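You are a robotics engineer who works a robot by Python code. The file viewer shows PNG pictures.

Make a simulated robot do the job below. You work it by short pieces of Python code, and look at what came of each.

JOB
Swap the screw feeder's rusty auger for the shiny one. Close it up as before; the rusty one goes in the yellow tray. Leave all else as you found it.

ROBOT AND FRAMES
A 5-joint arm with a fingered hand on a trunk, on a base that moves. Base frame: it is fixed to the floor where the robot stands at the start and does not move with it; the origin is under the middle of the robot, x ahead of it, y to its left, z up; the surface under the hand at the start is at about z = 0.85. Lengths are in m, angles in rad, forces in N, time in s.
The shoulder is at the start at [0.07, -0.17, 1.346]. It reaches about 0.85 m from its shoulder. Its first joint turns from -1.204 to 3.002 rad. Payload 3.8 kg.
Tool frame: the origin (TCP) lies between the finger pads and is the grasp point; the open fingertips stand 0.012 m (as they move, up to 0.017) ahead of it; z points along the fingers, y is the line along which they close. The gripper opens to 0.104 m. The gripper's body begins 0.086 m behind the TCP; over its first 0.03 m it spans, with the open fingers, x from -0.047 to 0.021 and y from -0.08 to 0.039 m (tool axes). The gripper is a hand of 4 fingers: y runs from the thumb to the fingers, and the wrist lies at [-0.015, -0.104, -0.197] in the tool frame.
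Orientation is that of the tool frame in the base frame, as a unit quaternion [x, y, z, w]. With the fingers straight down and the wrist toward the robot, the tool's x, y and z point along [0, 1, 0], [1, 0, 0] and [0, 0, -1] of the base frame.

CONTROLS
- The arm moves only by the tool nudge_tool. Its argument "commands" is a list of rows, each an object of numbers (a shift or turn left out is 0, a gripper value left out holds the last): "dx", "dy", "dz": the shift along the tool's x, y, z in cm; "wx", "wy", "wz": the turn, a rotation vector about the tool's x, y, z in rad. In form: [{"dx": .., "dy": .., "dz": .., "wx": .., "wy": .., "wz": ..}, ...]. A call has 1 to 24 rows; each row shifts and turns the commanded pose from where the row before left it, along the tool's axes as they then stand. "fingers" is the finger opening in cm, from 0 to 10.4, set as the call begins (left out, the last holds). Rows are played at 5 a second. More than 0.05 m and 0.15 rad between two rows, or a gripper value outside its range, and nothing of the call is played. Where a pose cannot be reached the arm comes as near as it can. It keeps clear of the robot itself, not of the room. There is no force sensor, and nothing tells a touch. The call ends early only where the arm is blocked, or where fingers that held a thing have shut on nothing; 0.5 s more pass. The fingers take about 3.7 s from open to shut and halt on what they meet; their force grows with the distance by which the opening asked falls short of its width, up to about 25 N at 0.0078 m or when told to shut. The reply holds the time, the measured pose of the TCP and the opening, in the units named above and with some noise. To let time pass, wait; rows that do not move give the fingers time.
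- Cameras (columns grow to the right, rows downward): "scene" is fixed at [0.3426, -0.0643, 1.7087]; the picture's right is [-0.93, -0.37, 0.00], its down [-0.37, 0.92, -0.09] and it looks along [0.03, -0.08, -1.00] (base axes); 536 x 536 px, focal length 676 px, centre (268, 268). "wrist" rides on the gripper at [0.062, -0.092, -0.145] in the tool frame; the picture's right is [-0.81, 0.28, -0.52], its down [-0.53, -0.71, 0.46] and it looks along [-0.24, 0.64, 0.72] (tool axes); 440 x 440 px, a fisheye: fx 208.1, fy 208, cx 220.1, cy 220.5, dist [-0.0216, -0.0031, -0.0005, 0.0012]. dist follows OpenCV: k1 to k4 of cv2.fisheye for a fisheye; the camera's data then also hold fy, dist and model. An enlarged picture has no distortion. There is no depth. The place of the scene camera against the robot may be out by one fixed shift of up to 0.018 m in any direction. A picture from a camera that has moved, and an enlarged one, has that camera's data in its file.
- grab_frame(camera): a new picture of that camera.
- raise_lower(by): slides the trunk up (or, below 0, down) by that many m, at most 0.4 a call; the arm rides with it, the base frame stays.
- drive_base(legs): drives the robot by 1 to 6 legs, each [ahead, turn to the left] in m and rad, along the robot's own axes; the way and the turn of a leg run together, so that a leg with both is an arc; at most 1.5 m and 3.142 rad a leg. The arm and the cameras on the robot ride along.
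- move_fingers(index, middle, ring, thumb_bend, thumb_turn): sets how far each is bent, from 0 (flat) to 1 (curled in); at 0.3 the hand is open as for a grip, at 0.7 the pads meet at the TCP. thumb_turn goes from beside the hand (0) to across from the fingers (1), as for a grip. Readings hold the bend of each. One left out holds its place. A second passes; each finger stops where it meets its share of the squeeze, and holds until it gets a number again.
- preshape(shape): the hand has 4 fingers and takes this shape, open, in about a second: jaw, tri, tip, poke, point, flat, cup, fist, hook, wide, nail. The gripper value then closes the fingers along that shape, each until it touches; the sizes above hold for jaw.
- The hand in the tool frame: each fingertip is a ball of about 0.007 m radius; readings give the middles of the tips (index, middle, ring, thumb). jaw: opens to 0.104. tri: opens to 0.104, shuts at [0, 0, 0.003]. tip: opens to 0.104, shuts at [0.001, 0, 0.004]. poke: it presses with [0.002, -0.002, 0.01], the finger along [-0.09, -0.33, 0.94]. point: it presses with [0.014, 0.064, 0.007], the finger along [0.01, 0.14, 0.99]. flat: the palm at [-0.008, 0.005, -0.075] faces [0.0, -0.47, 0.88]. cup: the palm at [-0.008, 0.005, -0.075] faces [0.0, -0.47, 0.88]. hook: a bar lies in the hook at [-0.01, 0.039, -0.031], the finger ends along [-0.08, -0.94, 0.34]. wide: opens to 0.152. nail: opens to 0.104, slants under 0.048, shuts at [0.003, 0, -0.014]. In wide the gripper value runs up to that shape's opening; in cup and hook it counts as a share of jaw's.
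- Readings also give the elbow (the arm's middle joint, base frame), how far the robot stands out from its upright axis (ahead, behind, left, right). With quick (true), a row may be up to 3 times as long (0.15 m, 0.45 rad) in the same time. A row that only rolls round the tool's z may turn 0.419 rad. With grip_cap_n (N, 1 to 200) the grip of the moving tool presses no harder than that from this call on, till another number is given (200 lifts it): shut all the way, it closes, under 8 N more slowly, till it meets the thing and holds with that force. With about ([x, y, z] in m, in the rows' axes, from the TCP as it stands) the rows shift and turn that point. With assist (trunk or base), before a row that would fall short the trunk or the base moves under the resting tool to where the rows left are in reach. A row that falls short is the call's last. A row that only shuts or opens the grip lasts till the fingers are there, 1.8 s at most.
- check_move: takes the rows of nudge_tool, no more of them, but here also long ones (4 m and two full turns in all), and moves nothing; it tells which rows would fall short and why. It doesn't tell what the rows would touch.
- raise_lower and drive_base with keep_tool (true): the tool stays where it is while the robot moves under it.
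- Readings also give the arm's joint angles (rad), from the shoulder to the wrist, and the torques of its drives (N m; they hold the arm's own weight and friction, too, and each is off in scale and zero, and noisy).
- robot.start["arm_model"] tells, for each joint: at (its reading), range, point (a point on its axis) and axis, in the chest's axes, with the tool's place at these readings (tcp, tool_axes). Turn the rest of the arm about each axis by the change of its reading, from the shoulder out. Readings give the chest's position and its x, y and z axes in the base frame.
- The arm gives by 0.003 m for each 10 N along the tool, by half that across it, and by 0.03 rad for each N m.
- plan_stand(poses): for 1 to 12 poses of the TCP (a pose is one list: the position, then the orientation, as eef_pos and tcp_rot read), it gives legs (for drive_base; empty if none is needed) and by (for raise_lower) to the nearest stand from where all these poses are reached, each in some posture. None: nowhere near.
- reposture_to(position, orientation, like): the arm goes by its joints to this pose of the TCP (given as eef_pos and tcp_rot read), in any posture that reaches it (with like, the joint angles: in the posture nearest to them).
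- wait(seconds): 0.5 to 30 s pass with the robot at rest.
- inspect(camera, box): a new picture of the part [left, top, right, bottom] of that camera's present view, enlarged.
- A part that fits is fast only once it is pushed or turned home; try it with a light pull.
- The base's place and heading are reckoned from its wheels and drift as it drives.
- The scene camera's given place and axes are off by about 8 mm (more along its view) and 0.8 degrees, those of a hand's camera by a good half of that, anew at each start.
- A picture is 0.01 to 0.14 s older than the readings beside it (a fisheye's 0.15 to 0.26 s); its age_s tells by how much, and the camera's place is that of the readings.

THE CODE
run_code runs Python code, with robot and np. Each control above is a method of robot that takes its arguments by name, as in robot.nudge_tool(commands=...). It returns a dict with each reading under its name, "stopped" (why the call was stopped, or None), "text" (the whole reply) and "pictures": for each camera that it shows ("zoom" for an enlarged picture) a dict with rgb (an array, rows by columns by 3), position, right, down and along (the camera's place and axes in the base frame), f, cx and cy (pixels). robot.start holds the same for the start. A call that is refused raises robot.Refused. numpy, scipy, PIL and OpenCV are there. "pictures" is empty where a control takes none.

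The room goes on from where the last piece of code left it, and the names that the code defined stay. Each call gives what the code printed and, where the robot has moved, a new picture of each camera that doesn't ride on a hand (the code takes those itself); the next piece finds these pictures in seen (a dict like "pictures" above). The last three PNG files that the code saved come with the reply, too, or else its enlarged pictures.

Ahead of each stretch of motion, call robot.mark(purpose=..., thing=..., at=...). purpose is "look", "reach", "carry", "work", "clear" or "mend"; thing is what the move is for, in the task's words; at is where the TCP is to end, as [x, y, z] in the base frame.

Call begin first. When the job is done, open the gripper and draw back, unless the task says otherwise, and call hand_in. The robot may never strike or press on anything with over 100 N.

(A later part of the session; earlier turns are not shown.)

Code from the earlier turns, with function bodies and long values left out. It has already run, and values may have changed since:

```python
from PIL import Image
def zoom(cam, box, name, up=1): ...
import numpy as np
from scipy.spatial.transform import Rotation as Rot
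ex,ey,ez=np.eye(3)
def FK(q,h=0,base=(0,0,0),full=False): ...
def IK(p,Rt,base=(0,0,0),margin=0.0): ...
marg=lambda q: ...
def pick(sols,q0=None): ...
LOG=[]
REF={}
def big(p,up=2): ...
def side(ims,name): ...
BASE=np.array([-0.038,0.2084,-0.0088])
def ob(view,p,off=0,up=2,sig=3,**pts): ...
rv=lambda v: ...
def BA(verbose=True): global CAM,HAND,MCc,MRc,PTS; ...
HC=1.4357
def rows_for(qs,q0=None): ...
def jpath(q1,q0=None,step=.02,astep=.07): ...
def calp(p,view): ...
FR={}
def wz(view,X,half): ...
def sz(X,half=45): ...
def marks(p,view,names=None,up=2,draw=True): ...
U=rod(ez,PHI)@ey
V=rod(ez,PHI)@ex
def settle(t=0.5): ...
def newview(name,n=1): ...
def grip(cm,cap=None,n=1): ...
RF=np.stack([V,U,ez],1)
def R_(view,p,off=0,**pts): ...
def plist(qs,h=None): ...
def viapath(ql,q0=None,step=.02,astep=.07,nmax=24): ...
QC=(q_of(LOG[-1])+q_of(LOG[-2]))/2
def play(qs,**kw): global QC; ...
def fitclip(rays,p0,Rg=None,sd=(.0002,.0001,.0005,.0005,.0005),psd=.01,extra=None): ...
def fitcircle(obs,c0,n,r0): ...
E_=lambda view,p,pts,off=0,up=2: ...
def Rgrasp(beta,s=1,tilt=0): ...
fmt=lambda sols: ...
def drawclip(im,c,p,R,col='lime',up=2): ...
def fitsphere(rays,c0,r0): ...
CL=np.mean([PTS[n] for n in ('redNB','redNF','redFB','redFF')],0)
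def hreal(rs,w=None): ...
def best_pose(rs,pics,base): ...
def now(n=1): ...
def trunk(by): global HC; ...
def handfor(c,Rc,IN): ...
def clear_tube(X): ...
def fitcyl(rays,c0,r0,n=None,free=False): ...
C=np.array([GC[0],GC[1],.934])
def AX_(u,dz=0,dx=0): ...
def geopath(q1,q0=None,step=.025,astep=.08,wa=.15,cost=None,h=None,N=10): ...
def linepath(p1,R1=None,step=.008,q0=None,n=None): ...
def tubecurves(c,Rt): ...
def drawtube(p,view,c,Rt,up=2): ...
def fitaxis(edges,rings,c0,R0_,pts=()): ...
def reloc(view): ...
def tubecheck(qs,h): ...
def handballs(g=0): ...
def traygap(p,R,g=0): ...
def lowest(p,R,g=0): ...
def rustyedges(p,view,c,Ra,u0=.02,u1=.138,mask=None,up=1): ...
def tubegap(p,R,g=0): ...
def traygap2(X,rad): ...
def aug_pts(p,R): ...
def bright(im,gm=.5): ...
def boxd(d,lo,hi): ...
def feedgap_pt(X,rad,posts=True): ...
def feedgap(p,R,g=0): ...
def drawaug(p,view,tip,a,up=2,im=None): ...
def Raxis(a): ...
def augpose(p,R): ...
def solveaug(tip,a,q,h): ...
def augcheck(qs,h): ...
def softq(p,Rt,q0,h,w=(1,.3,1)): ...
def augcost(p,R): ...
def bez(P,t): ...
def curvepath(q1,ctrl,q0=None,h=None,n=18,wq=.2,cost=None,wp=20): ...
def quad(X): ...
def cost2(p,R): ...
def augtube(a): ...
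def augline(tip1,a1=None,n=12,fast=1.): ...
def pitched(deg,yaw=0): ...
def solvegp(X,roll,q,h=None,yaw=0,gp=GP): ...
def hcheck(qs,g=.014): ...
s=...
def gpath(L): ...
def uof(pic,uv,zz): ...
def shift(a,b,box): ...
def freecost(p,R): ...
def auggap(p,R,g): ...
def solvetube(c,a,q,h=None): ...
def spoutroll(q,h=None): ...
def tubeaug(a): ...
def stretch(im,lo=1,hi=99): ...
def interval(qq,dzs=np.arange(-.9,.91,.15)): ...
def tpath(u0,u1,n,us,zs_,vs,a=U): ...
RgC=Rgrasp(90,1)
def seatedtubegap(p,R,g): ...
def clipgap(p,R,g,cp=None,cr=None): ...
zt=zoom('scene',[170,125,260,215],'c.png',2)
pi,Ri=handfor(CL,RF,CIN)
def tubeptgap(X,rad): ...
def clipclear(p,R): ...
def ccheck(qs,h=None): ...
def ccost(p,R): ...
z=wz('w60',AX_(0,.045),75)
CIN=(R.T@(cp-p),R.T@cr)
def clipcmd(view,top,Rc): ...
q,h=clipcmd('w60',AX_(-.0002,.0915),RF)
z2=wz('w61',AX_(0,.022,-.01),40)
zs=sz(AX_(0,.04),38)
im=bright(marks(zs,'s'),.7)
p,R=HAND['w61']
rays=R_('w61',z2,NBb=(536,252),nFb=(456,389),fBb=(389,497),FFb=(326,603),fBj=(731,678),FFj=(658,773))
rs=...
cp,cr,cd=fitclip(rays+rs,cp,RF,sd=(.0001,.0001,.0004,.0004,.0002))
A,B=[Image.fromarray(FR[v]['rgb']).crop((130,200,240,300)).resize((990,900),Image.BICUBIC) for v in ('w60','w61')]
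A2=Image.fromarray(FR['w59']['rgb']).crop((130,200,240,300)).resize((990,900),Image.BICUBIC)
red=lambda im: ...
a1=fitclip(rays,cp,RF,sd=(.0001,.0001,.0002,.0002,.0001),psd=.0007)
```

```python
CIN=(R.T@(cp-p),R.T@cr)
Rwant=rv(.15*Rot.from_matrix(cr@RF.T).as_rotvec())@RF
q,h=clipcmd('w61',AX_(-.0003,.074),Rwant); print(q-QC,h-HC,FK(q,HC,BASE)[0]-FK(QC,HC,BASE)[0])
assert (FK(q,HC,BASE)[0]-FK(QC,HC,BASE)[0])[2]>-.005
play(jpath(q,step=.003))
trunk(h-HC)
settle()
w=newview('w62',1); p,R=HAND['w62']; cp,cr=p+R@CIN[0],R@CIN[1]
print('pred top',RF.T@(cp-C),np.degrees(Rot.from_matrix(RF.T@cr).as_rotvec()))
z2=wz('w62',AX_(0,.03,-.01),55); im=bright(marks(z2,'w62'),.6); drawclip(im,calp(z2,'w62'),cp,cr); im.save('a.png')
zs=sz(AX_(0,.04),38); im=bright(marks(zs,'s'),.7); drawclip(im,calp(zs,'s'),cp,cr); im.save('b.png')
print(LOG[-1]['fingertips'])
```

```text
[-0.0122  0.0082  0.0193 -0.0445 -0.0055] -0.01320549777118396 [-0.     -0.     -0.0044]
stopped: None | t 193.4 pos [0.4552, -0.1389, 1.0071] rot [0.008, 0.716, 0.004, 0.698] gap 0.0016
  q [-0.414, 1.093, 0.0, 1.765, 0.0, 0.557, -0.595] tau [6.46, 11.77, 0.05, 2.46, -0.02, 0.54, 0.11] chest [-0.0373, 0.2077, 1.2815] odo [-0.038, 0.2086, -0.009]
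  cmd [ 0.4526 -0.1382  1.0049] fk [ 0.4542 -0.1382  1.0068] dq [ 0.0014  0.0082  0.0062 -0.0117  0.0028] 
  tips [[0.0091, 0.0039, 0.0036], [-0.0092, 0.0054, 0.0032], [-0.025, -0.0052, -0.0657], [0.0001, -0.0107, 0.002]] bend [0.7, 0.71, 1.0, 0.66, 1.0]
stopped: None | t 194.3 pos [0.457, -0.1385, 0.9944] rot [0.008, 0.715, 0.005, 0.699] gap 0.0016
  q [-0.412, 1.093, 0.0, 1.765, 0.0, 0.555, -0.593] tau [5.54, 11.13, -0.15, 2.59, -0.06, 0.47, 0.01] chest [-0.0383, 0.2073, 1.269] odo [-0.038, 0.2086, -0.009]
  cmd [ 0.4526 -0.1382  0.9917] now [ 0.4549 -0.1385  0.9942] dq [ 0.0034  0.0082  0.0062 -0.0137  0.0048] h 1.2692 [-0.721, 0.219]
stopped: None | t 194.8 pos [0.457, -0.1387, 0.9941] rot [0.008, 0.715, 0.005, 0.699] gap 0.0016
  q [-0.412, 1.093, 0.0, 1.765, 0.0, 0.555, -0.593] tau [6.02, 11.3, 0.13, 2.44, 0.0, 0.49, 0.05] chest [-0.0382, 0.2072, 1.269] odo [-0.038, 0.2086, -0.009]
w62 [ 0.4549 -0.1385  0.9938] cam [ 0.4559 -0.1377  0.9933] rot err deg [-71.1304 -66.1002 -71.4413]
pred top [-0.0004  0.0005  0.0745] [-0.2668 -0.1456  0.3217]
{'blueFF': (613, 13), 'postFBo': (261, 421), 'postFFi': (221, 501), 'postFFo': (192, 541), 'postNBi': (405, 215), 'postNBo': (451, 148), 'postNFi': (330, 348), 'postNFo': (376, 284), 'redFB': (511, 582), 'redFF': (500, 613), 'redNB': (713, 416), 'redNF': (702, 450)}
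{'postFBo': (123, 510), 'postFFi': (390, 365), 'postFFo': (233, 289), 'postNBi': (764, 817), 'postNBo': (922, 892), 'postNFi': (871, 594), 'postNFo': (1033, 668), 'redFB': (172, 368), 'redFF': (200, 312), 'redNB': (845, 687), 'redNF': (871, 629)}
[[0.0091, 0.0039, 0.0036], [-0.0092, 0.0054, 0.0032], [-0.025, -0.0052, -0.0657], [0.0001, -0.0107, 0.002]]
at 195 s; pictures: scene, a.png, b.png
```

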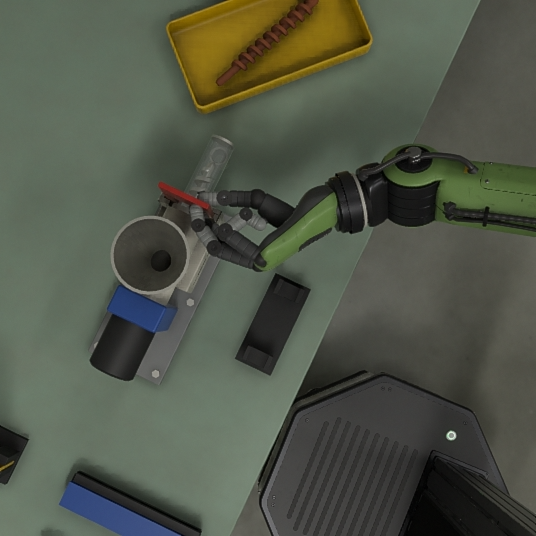

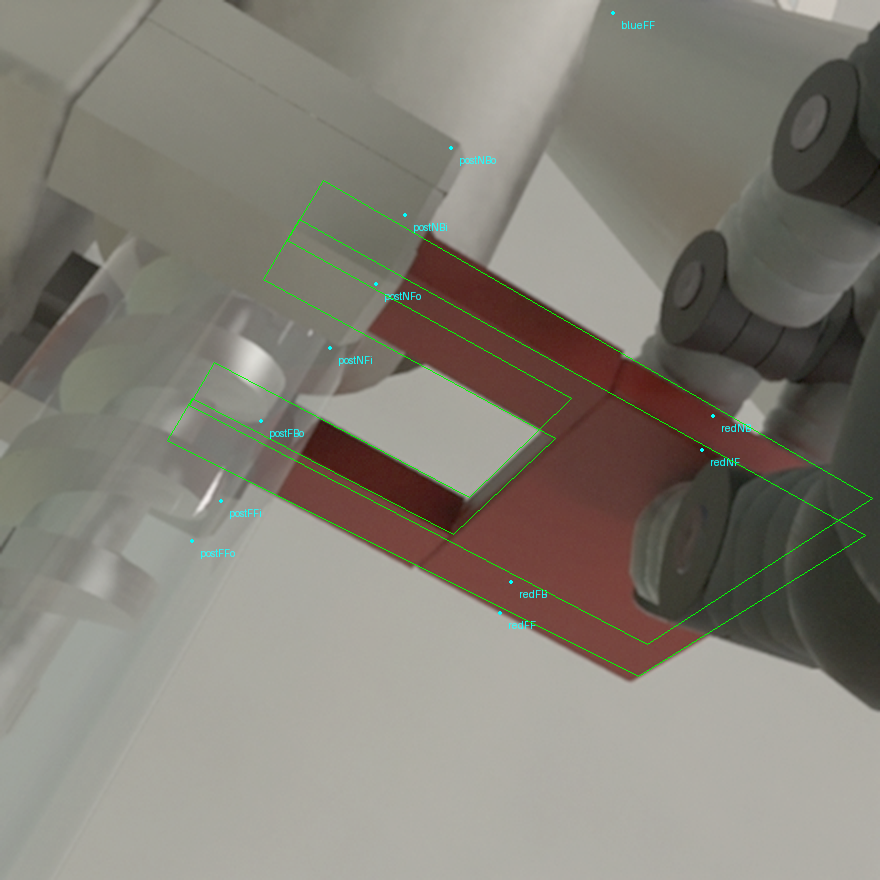

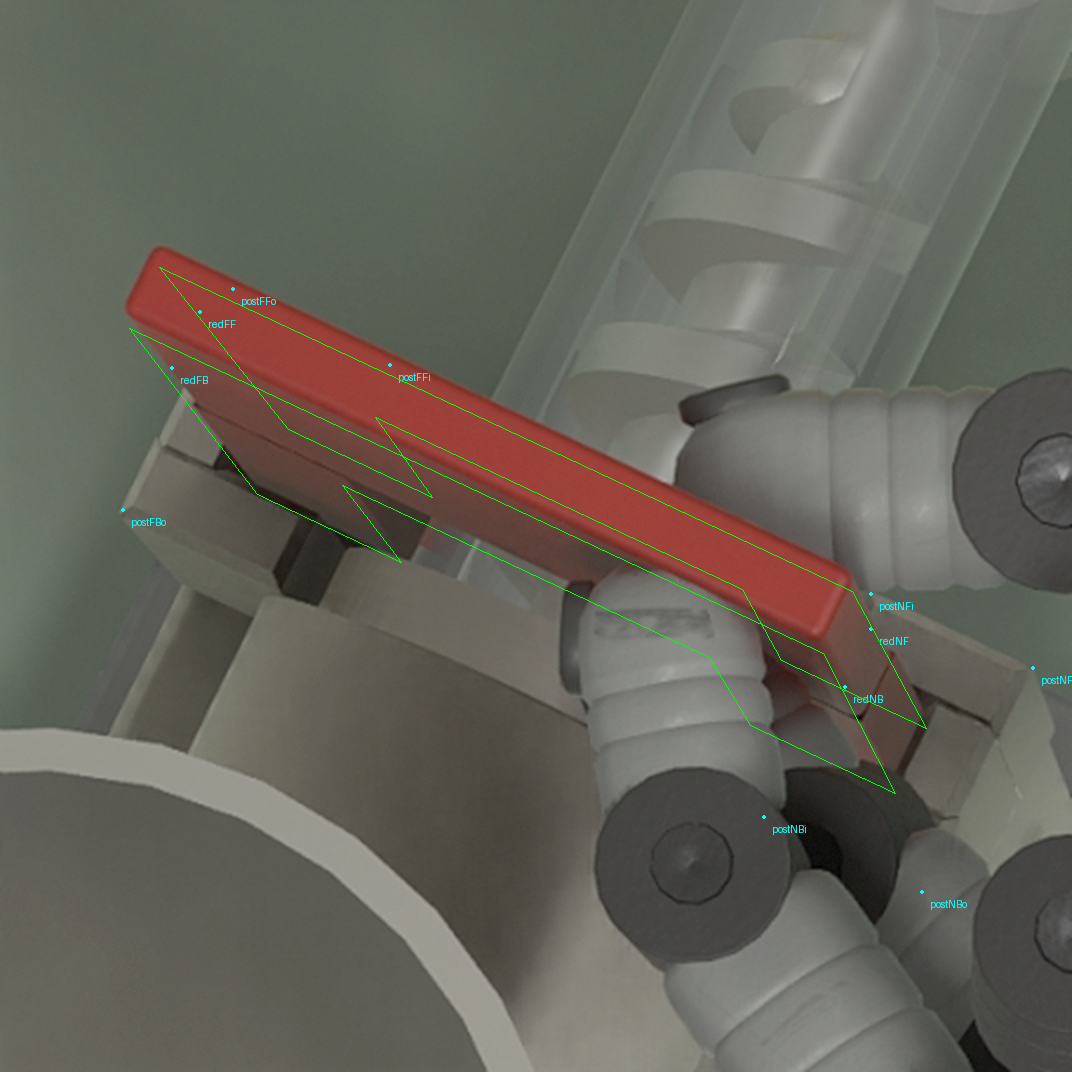

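```python
ccheck([QC],HC-.0238)
trunk(-.0238)
settle()
w=newview('w63',1); p,R=HAND['w63']; cp,cr=p+R@CIN[0],R@CIN[1]
print('pred top',RF.T@(cp-C),np.degrees(Rot.from_matrix(RF.T@cr).as_rotvec()))
z2=wz('w63',AX_(0,.02,-.01),55); im=bright(marks(z2,'w63'),.6); drawclip(im,calp(z2,'w63'),cp,cr); im.save('a.png'); bright(big(z2),.6).save('c.png')
zs=sz(AX_(0,.04),38); im=bright(marks(zs,'s'),.7); im.save('b.png')
print(LOG[-1]['fingertips'])
```

```text
[ 0.4526 -0.1382  0.9679] [-72. -66. -71.] m 0.74 clip [-0.003  0.911] hand 0.0 0.011 cam [ 0.3   -0.237  0.906] elb [-0.01 -0.26  1.09] wr [ 0.26 -0.24  0.98]
stopped: None | t 195.8 pos [0.4559, -0.138, 0.9708] rot [0.008, 0.714, 0.005, 0.7] gap 0.002
  q [-0.41, 1.093, 0.0, 1.766, 0.0, 0.555, -0.593] tau [3.4, 10.78, 0.03, 1.42, -0.01, 0.13, 0.13] chest [-0.0374, 0.2093, 1.246] odo [-0.038, 0.2086, -0.009]
  cmd [ 0.4526 -0.1382  0.9679] now [ 0.4554 -0.1381  0.9714] dq [ 0.0054  0.0082  0.0072 -0.0137  0.0048] h 1.2454 [-0.698, 0.242]
stopped: None | t 196.3 pos [0.4558, -0.1381, 0.9708] rot [0.008, 0.714, 0.005, 0.7] gap 0.002
  q [-0.41, 1.093, 0.0, 1.766, 0.0, 0.555, -0.593] tau [3.83, 11.16, -0.05, 1.61, -0.04, 0.05, 0.17] chest [-0.0375, 0.2091, 1.2461] odo [-0.038, 0.2086, -0.009]
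w63 [ 0.4554 -0.1381  0.9712] cam [ 0.4575 -0.1368  0.9707] rot err deg [-71.2808 -66.1625 -71.3941]
pred top [0.     0.0009 0.0519] [-0.2395 -0.2855  0.3679]
{'blueFF': (607, 19), 'postFBo': (292, 443), 'postFFi': (271, 531), 'postFFo': (233, 567), 'postNBi': (468, 258), 'postNBo': (523, 198), 'postNFi': (409, 397), 'postNFo': (467, 342), 'redFB': (540, 603), 'redFF': (531, 634), 'redNB': (770, 456), 'redNF': (763, 492)}
{'postFBo': (123, 510), 'postFFi': (390, 365), 'postFFo': (233, 289), 'postNBi': (764, 817), 'postNBo': (922, 892), 'postNFi': (871, 594), 'postNFo': (1033, 668), 'redFB': (172, 368), 'redFF': (200, 312), 'redNB': (845, 687), 'redNF': (871, 629)}
[[0.0091, 0.0039, 0.0036], [-0.0091, 0.0046, 0.0032], [-0.025, -0.0052, -0.0657], [-0.0012, -0.0108, 0.0019]]
at 196 s; pictures: scene, a.png, c.png, b.png
```

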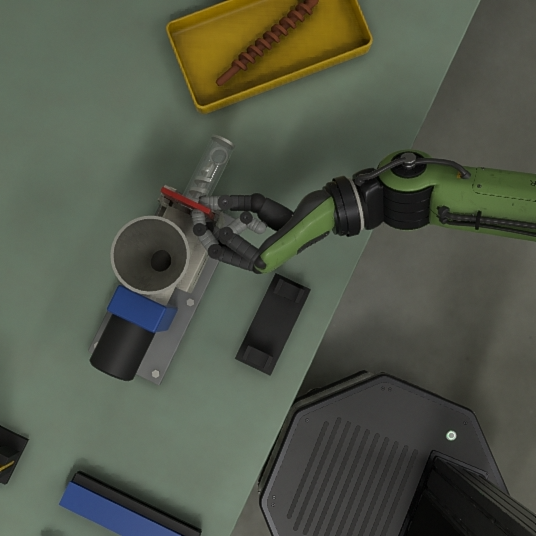

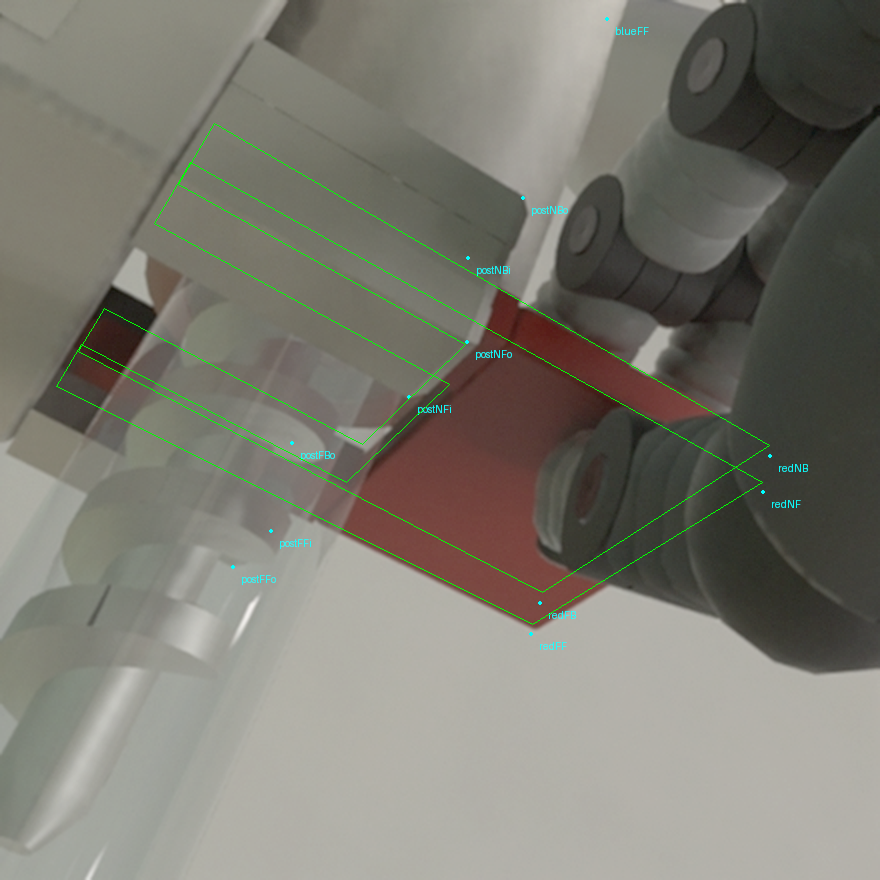

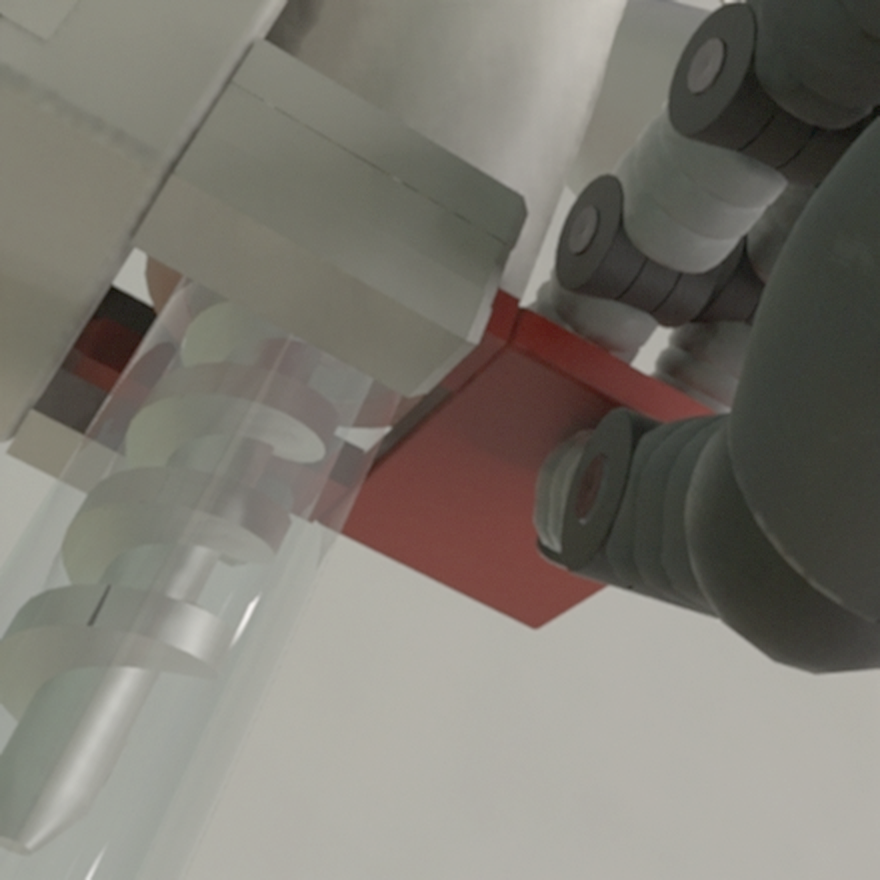

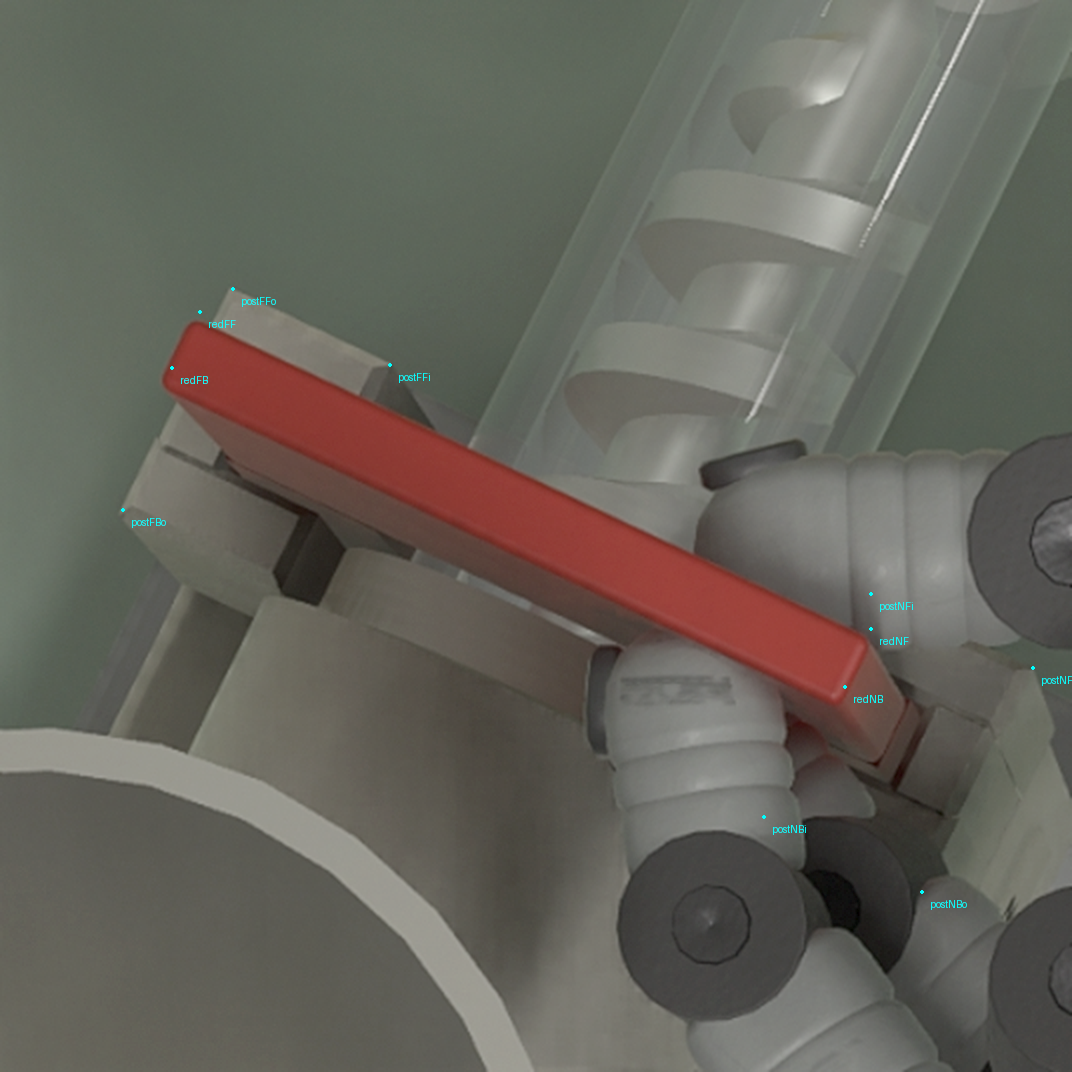

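```python
pc,Rcm=FK(QC,HC,BASE)
v1=softq(pc-V*.022+ez*.006,Rcm,QC.copy(),HC,w=(1,1,1))
v2=softq(pc-V*.055+ez*.035-U*.004,Rcm,v1.copy(),HC,w=(1,1,1))
v3=softq(pc-V*.085+ez*.10-U*.02,Rcm,v2.copy(),HC,w=(1,1,1))
qs=viapath([v1,v2,v3],step=.014)
for a in qs:
    p,R,J,e,w_=FK(a,HC,BASE,True); cam=p+R@[.062,-.101,-.151]
    print(RF.T@(p-C),np.degrees(RF.T@Rot.from_matrix(R@Rcm.T).as_rotvec()).round(1),'m',round(marg(a),2),'clip',round(clipgap(p,R,.018,CL,RF),4),'feed',round(feedgap(p,R,.018),4),'tube',round(seatedtubegap(p,R,.018),3),'cam',cam.round(3),'elb',e.round(2))
print(robot.check_move(commands=rows_for(qs))['text'][:200])
```

```text
[-0.0298  0.0031  0.0345] [ 0.2 -0.7  2.3] m 0.73 clip 0.0032 feed 0.0062 tube 0.016 cam [ 0.299 -0.243  0.905] elb [-0.01 -0.26  1.09]
[-0.039   0.0031  0.0368] [ 0.6 -1.7  5.7] m 0.72 clip 0.0037 feed 0.0109 tube 0.025 cam [ 0.298 -0.25   0.904] elb [-0.01 -0.27  1.1 ]
[-0.0503  0.0027  0.0415] [ 1.2 -3.   9.8] m 0.71 clip 0.01 feed 0.019 tube 0.037 cam [ 0.297 -0.259  0.905] elb [-0.01 -0.27  1.1 ]
[-0.0621  0.0019  0.0497] [ 2.2 -4.8 14.3] m 0.7 clip 0.0193 feed 0.033 tube 0.051 cam [ 0.297 -0.268  0.907] elb [-0.01 -0.27  1.11]
[-0.0733  0.0002  0.061 ] [ 3.3 -6.6 18.7] m 0.71 clip 0.0298 feed 0.048 tube 0.066 cam [ 0.299 -0.276  0.912] elb [-0.   -0.27  1.12]
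[-0.0829 -0.0023  0.0745] [ 4.3 -8.2 23.1] m 0.72 clip 0.0425 feed 0.057 tube 0.081 cam [ 0.302 -0.284  0.921] elb [ 0.   -0.28  1.12]
[-0.0906 -0.0055  0.089 ] [ 5.1 -9.4 27.1] m 0.7 clip 0.056 feed 0.0626 tube 0.096 cam [ 0.306 -0.291  0.932] elb [ 0.01 -0.28  1.13]
[-0.0968 -0.0089  0.1032] [  5.7 -10.   30.8] m 0.62 clip 0.0694 feed 0.0672 tube 0.11 cam [ 0.311 -0.299  0.944] elb [ 0.01 -0.28  1.14]
[-0.1019 -0.0122  0.1161] [  6.  -10.4  34. ] m 0.55 clip 0.0819 feed 0.0748 tube 0.122 cam [ 0.315 -0.305  0.956] elb [ 0.02 -0.29  1.14]
[-0.106  -0.015   0.1264] [  6.2 -10.5  36.4] m 0.5 clip 0.0923 feed 0.0823 tube 0.132 cam [ 0.318 -0.31   0.966] elb [ 0.02 -0.29  1.15]
[-0.1089 -0.0171  0.1334] [  6.3 -10.6  38.1] m 0.46 clip 0.0995 feed 0.0879 tube 0.139 cam [ 0.32  -0.313  0.973] elb [ 0.02 -0.29  1.15]
every row is in reach
fingertips at the last pose, as now bent (base frame): [[0.372, -0.146, 1.062], [0.368, -0.148, 1.08], [0.319, -0.2, 1.082], [0.378, -0.16, 1.071]]
at 196 s; pictures: scene
```

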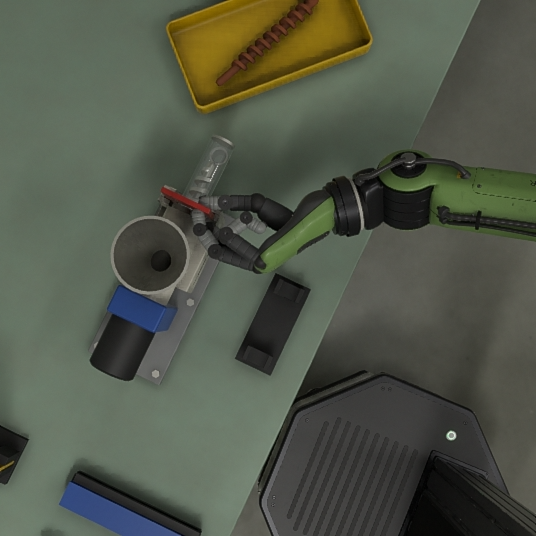

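```python
robot.mark(purpose='clear',thing='red clip',at=[float(x) for x in FK(qs[-1],HC,BASE)[0]])
r=grip(2.2,n=2)
p,R=now(); T=(p+np.array(r['fingertips'])@R.T-C)@RF; print(T)
assert T[0,1]>.013 and T[1,1]>.013 and T[3,1]<-.0135
play(qs)
settle(1.0)
w=newview('w64',1)
z=wz('w64',AX_(-.02,.015),70); bright(marks(z,'w64'),.7).save('a.png')
zc=zoom('scene',[150,165,240,255],'b.png',2); zt=zoom('scene',[170,125,260,215],'b.png',2)
im=Image.new('RGB',(1072,1072))
for i,x in enumerate((REF['clip'],zc,REF['tube'],zt)): im.paste(big(x,1),(536*(i%2),536*(i//2)))
im.save('b.png')
s=robot.grab_frame(camera='scene')['pictures']['scene']; side([big(robot.start['pictures']['scene'],1),big(s,1)],'c.png')
```

```text
stopped: None | t 197.8 pos [0.4551, -0.1386, 0.9702] rot [0.008, 0.715, 0.005, 0.699] gap 0.0237
  q [-0.412, 1.093, 0.0, 1.765, 0.0, 0.557, -0.593] tau [6.27, 11.88, -0.12, 2.4, 0.01, 0.45, 0.05] chest [-0.0371, 0.2084, 1.2463] odo [-0.038, 0.2086, -0.009]
  tips [[0.0087, 0.0176, 0.0039], [-0.0085, 0.0182, 0.0035], [-0.0253, -0.0063, -0.0549], [-0.0001, -0.0188, 0.0029]] bend [0.61, 0.62, 0.95, 0.6, 1.0]
Traceback (most recent call last):
  File "code149", line 3, in <module>
    p,R=now(); T=(p+np.array(r['fingertips'])@R.T-C)@RF; print(T)
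        ~~~^^
  File "code44", line 6, in now
    def now(n=1): return FK(np.mean([q_of(r) for r in LOG[-n:]],0),hreal(LOG[-n:]),BASE)
                                     ~~~~^^^
  File "code15", line 9, in q_of
    def q_of(r): return np.array(r['joint angles'])[J]
                        ~~~~~~~~~~~~~~~~~~~~~~~~~~~^^^
IndexError: arrays used as indices must be of integer (or boolean) type
at 198 s; pictures: scene
```

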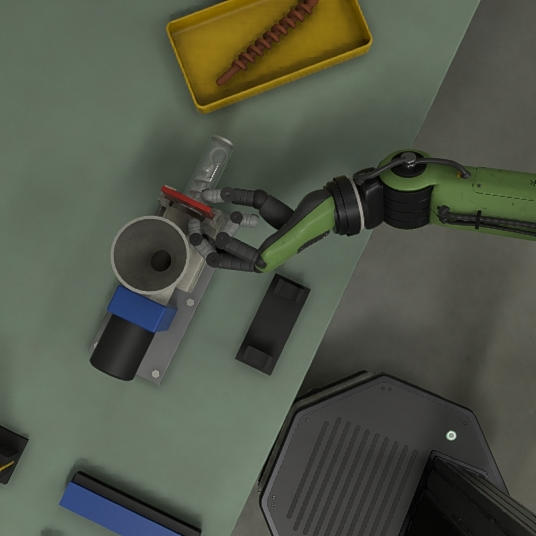

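```python
J=[0,1,3,5,6]
p,R=now(); T_=(p+np.array(LOG[-1]['fingertips'])@R.T-C)@RF; print(T_)
assert T_[0,1]>.013 and T_[1,1]>.013 and T_[3,1]<-.0135
play(qs)
settle(1.0)
w=newview('w64',1)
z=wz('w64',AX_(-.02,.015),70); bright(marks(z,'w64'),.7).save('a.png')
zc=zoom('scene',[150,165,240,255],'b.png',2); zt=zoom('scene',[170,125,260,215],'b.png',2)
im=Image.new('RGB',(1072,1072))
for i,x in enumerate((REF['clip'],zc,REF['tube'],zt)): im.paste(big(x,1),(536*(i%2),536*(i//2)))
im.save('b.png')
s=robot.grab_frame(camera='scene')['pictures']['scene']; side([big(robot.start['pictures']['scene'],1),big(s,1)],'c.png')
```

```text
[[-0.0192  0.021   0.0279]
 [-0.0192  0.0213  0.0451]
 [-0.0758 -0.0068  0.0626]
 [-0.0179 -0.0155  0.036 ]]
stopped: None | t 200.5 pos [0.3702, -0.1528, 1.0701] rot [-0.191, 0.609, 0.271, 0.721] gap 0.0237
  q [-0.349, 1.312, 0.0, 1.442, 0.0, 1.539, -0.461] tau [6.19, 14.6, -0.22, 1.0, -0.04, 0.22, 0.09] chest [-0.0371, 0.2084, 1.2463] odo [-0.038, 0.2086, -0.009]
  cmd [ 0.3666 -0.153   1.0679] fk [ 0.3696 -0.1525  1.0709] dq [ 0.0106  0.0012  0.0032 -0.0079  0.0137] 
  tips [[0.0087, 0.0176, 0.0039], [-0.0085, 0.0182, 0.0035], [-0.0253, -0.0063, -0.0549], [-0.0001, -0.0188, 0.0029]] bend [0.61, 0.62, 0.95, 0.6, 1.0]
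stopped: None | t 201.5 pos [0.3701, -0.1533, 1.0698] rot [-0.189, 0.609, 0.271, 0.721] gap 0.0237
  q [-0.349, 1.311, 0.0, 1.44, 0.0, 1.539, -0.461] tau [7.14, 13.93, -0.11, 0.86, -0.05, 0.29, 0.08] chest [-0.0371, 0.2084, 1.2463] odo [-0.038, 0.2086, -0.009]
w64 [ 0.3697 -0.1531  1.0701] cam [ 0.3723 -0.1536  1.0691] rot err deg [-109.1138  -45.7249  -88.0381]
{'blueFB': (542, 97), 'blueFF': (526, 113), 'blueNB': (586, 40), 'blueNF': (574, 50), 'hop': (611, 157), 'postFBo': (366, 208), 'postFFi': (344, 215), 'postFFo': (323, 242), 'postNBi': (443, 106), 'postNBo': (463, 80), 'postNFi': (409, 129), 'postNFo': (431, 99), 'redFB': (469, 246), 'redFF': (463, 254), 'redNB': (545, 151), 'redNF': (540, 158), 'rtip': (131, 269)}
at 201 s; pictures: scene, a.png, b.png, c.png
```

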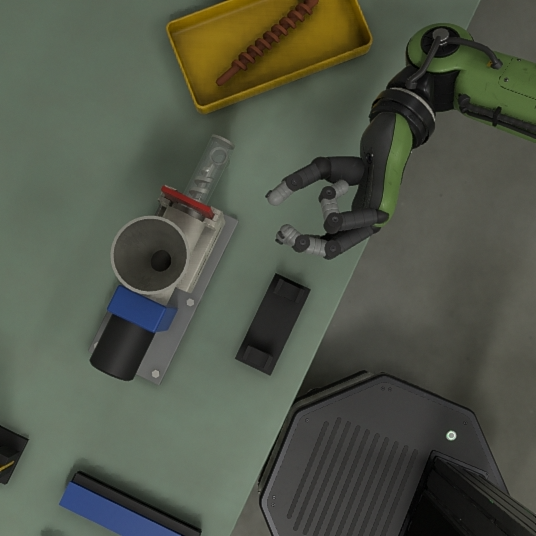

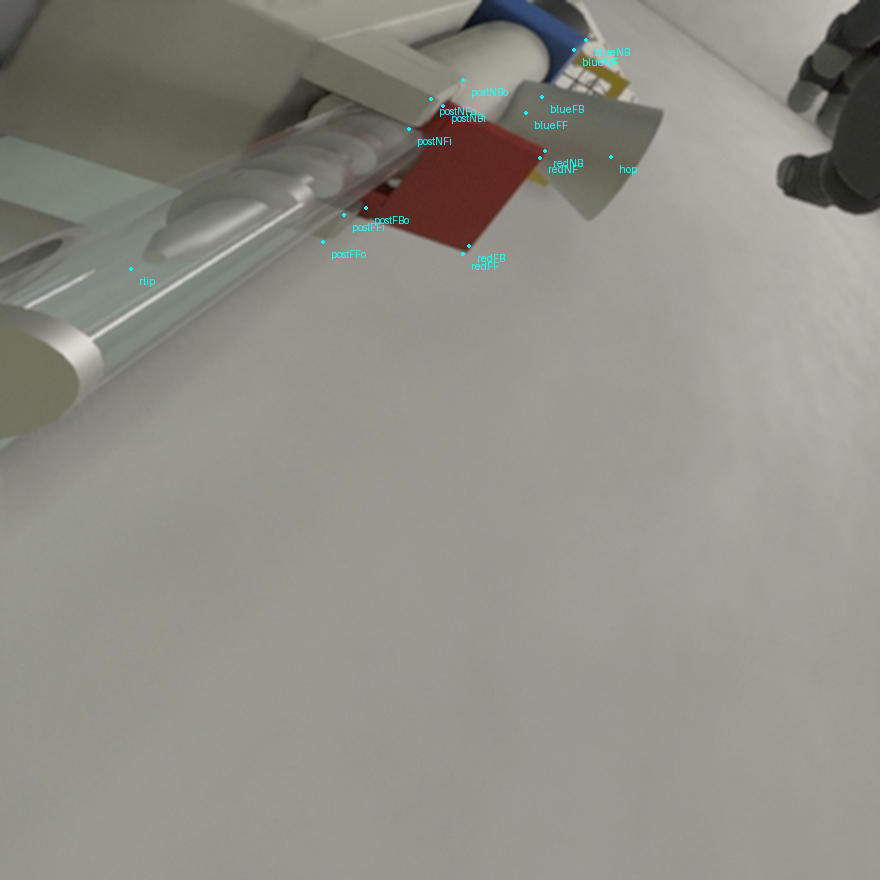

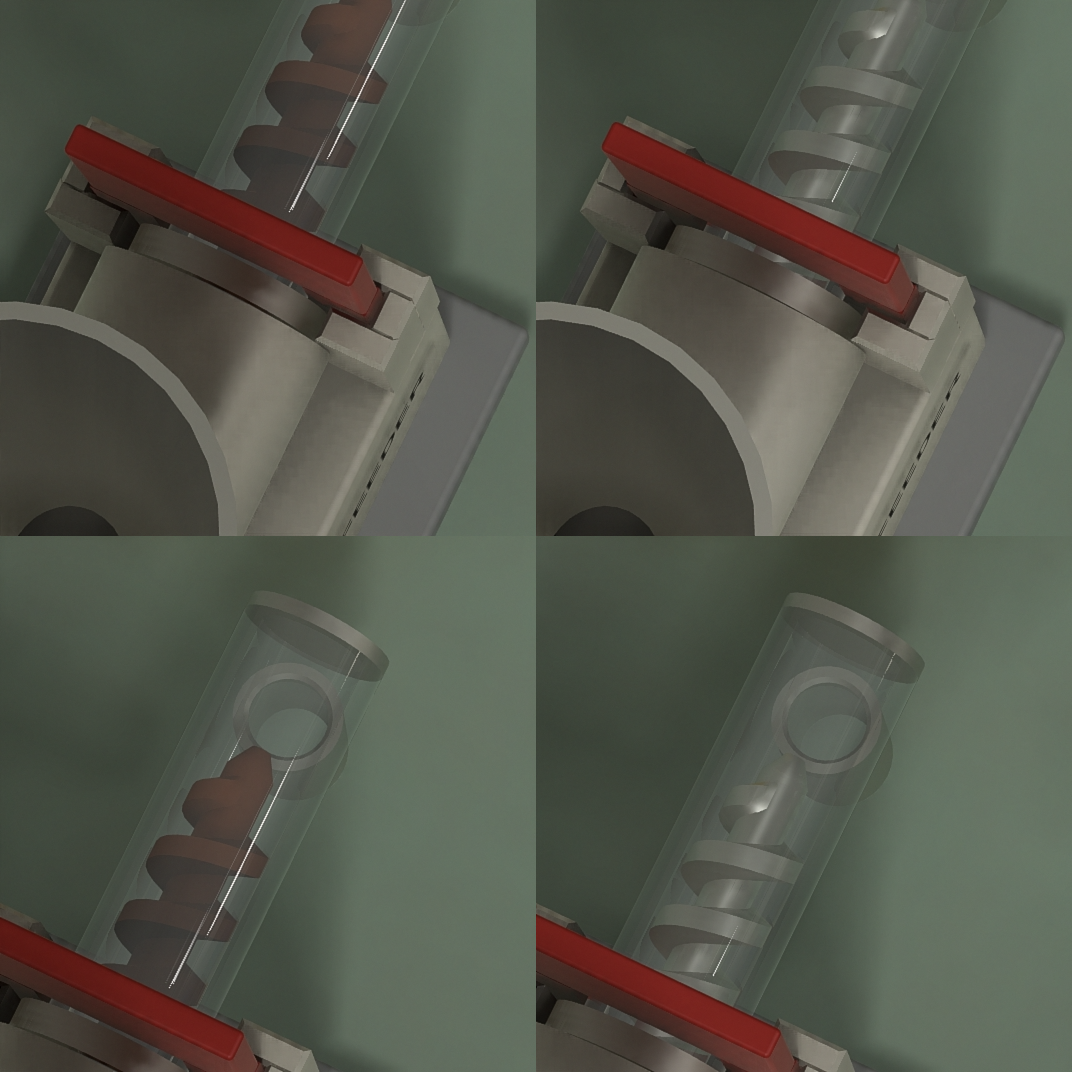

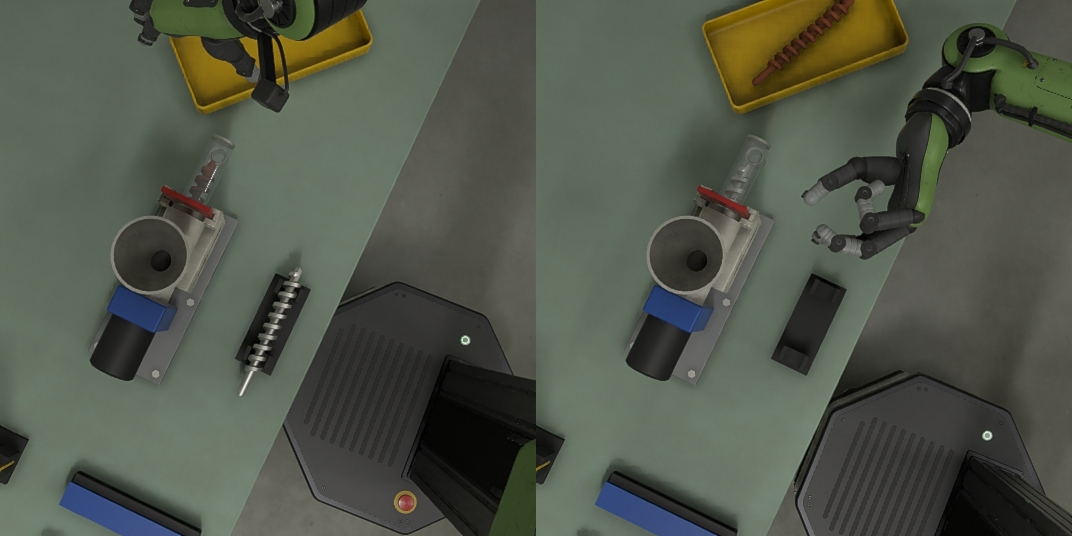

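```python
pc,Rcm=FK(QC,HC,BASE)
q=softq(pc+np.array([-.012,-.012,.055]),Rcm,QC.copy(),HC,w=(1,1,1))
qs=jpath(q,step=.008); plist(qs)
assert min(feedgap(*FK(a,HC,BASE),.08) for a in qs)>.04
robot.mark(purpose='clear',thing='screw feeder',at=[float(x) for x in FK(q,HC,BASE)[0]])
play(qs,fingers=8.0)
settle(.6)
zc2=zoom('scene',[150,165,240,255],'a.png',2)
print('clip',shift(REF['clip'],zc2,(120,235,330,380)),shift(REF['clip'],zc2,(600,470,790,660)))
zoom('scene',[155,0,385,230],'b.png',2)
```

```text
[ 0.3661 -0.1538  1.0722] [-110.1  -45.3  -88.4] 0.45
[ 0.3652 -0.1551  1.0788] [-111.1  -44.6  -88.9] 0.42
[ 0.3638 -0.1567  1.087 ] [-112.3  -43.7  -89.5] 0.39
[ 0.362  -0.1586  1.0959] [-113.6  -42.7  -90.2] 0.36
[ 0.36   -0.1606  1.1047] [-114.9  -41.7  -91. ] 0.33
[ 0.3578 -0.1624  1.1126] [-116.   -40.7  -91.8] 0.3
[ 0.3559 -0.164   1.1189] [-116.8  -40.   -92.4] 0.28
[ 0.3546 -0.165   1.1229] [-117.4  -39.5  -92.8] 0.26
stopped: None | t 203.3 pos [0.3568, -0.1657, 1.1242] rot [-0.244, 0.58, 0.323, 0.707] gap 0.0797
  q [-0.23, 1.372, 0.0, 1.372, 0.0, 1.738, -0.346] tau [7.5, 14.92, 0.01, 0.54, -0.06, 0.22, 0.02] chest [-0.0371, 0.2083, 1.2464] odo [-0.038, 0.2086, -0.009]
  cmd [ 0.3546 -0.165   1.1229] fk [ 0.3567 -0.1653  1.1248] dq [ 0.0024  0.0083  0.0011 -0.0073  0.0052] 
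  tips [[0.0087, 0.0475, 0.0038], [-0.0096, 0.0468, 0.0046], [-0.0253, -0.0063, -0.0549], [-0.0004, -0.0481, 0.0038]] bend [0.39, 0.4, 0.95, 0.4, 0.99]
stopped: None | t 203.9 pos [0.3566, -0.1658, 1.124] rot [-0.244, 0.579, 0.324, 0.707] gap 0.0797
  q [-0.23, 1.37, 0.0, 1.372, 0.0, 1.738, -0.346] tau [8.75, 14.74, 0.15, 0.54, -0.02, 0.18, 0.07] chest [-0.0371, 0.2084, 1.2463] odo [-0.038, 0.2086, -0.009]
clip (np.int64(2), np.int64(-4), 0.88) (np.int64(0), np.int64(0), 0.95)
at 204 s; pictures: scene, a.png, b.png
```

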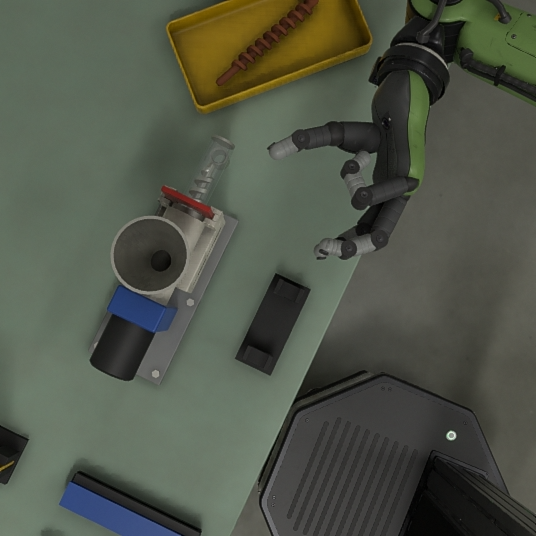

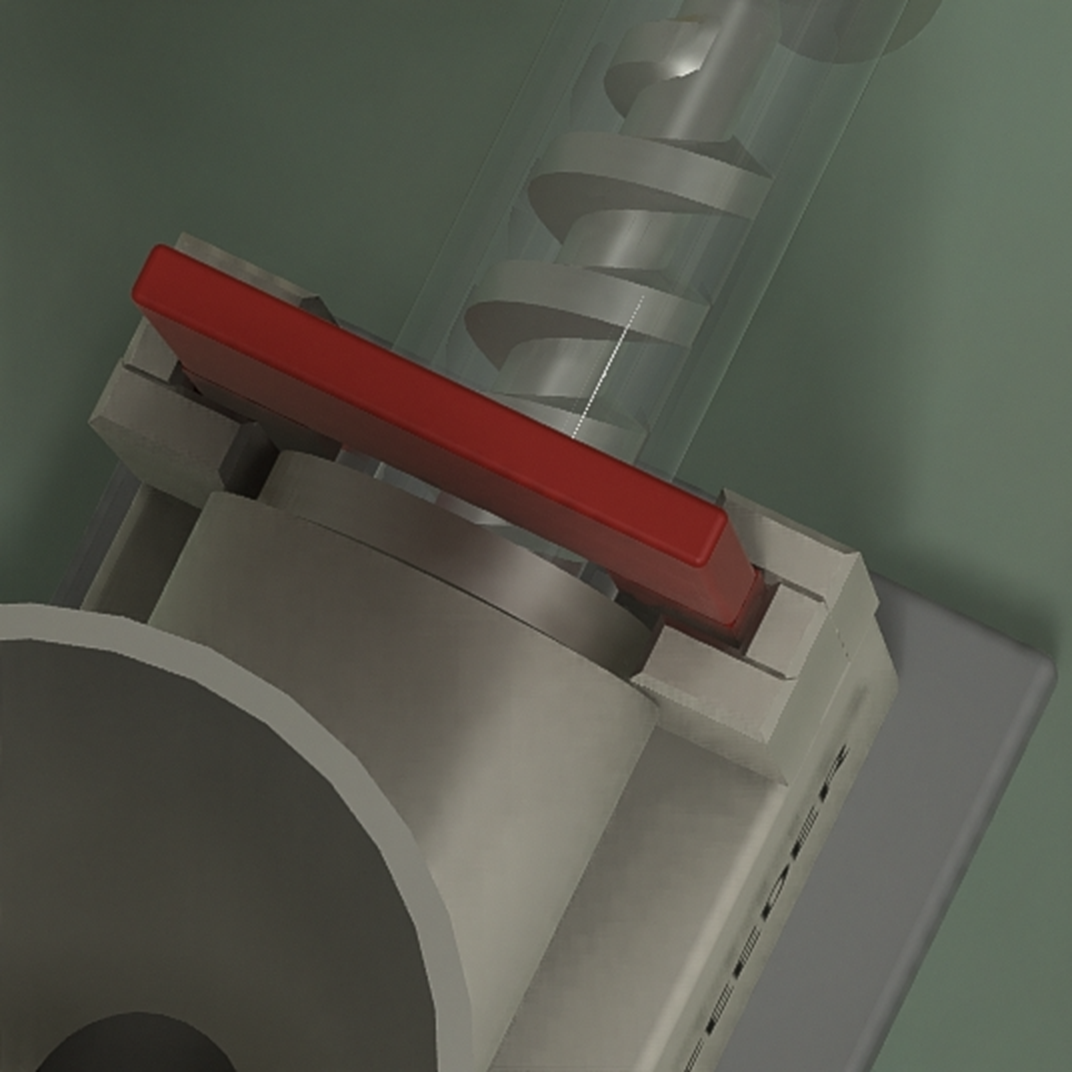

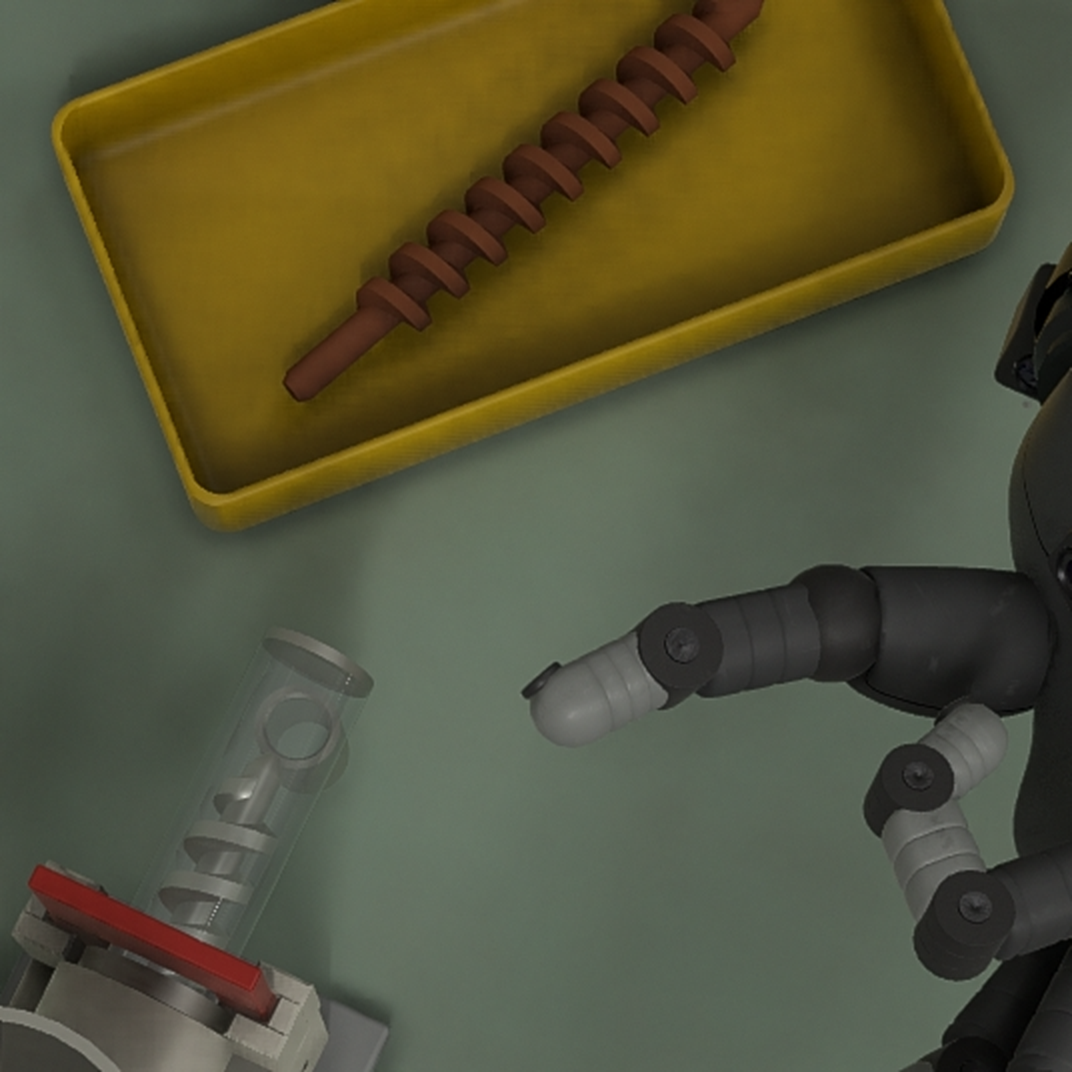

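Request:
hand_in()

```text
Handed in.
```

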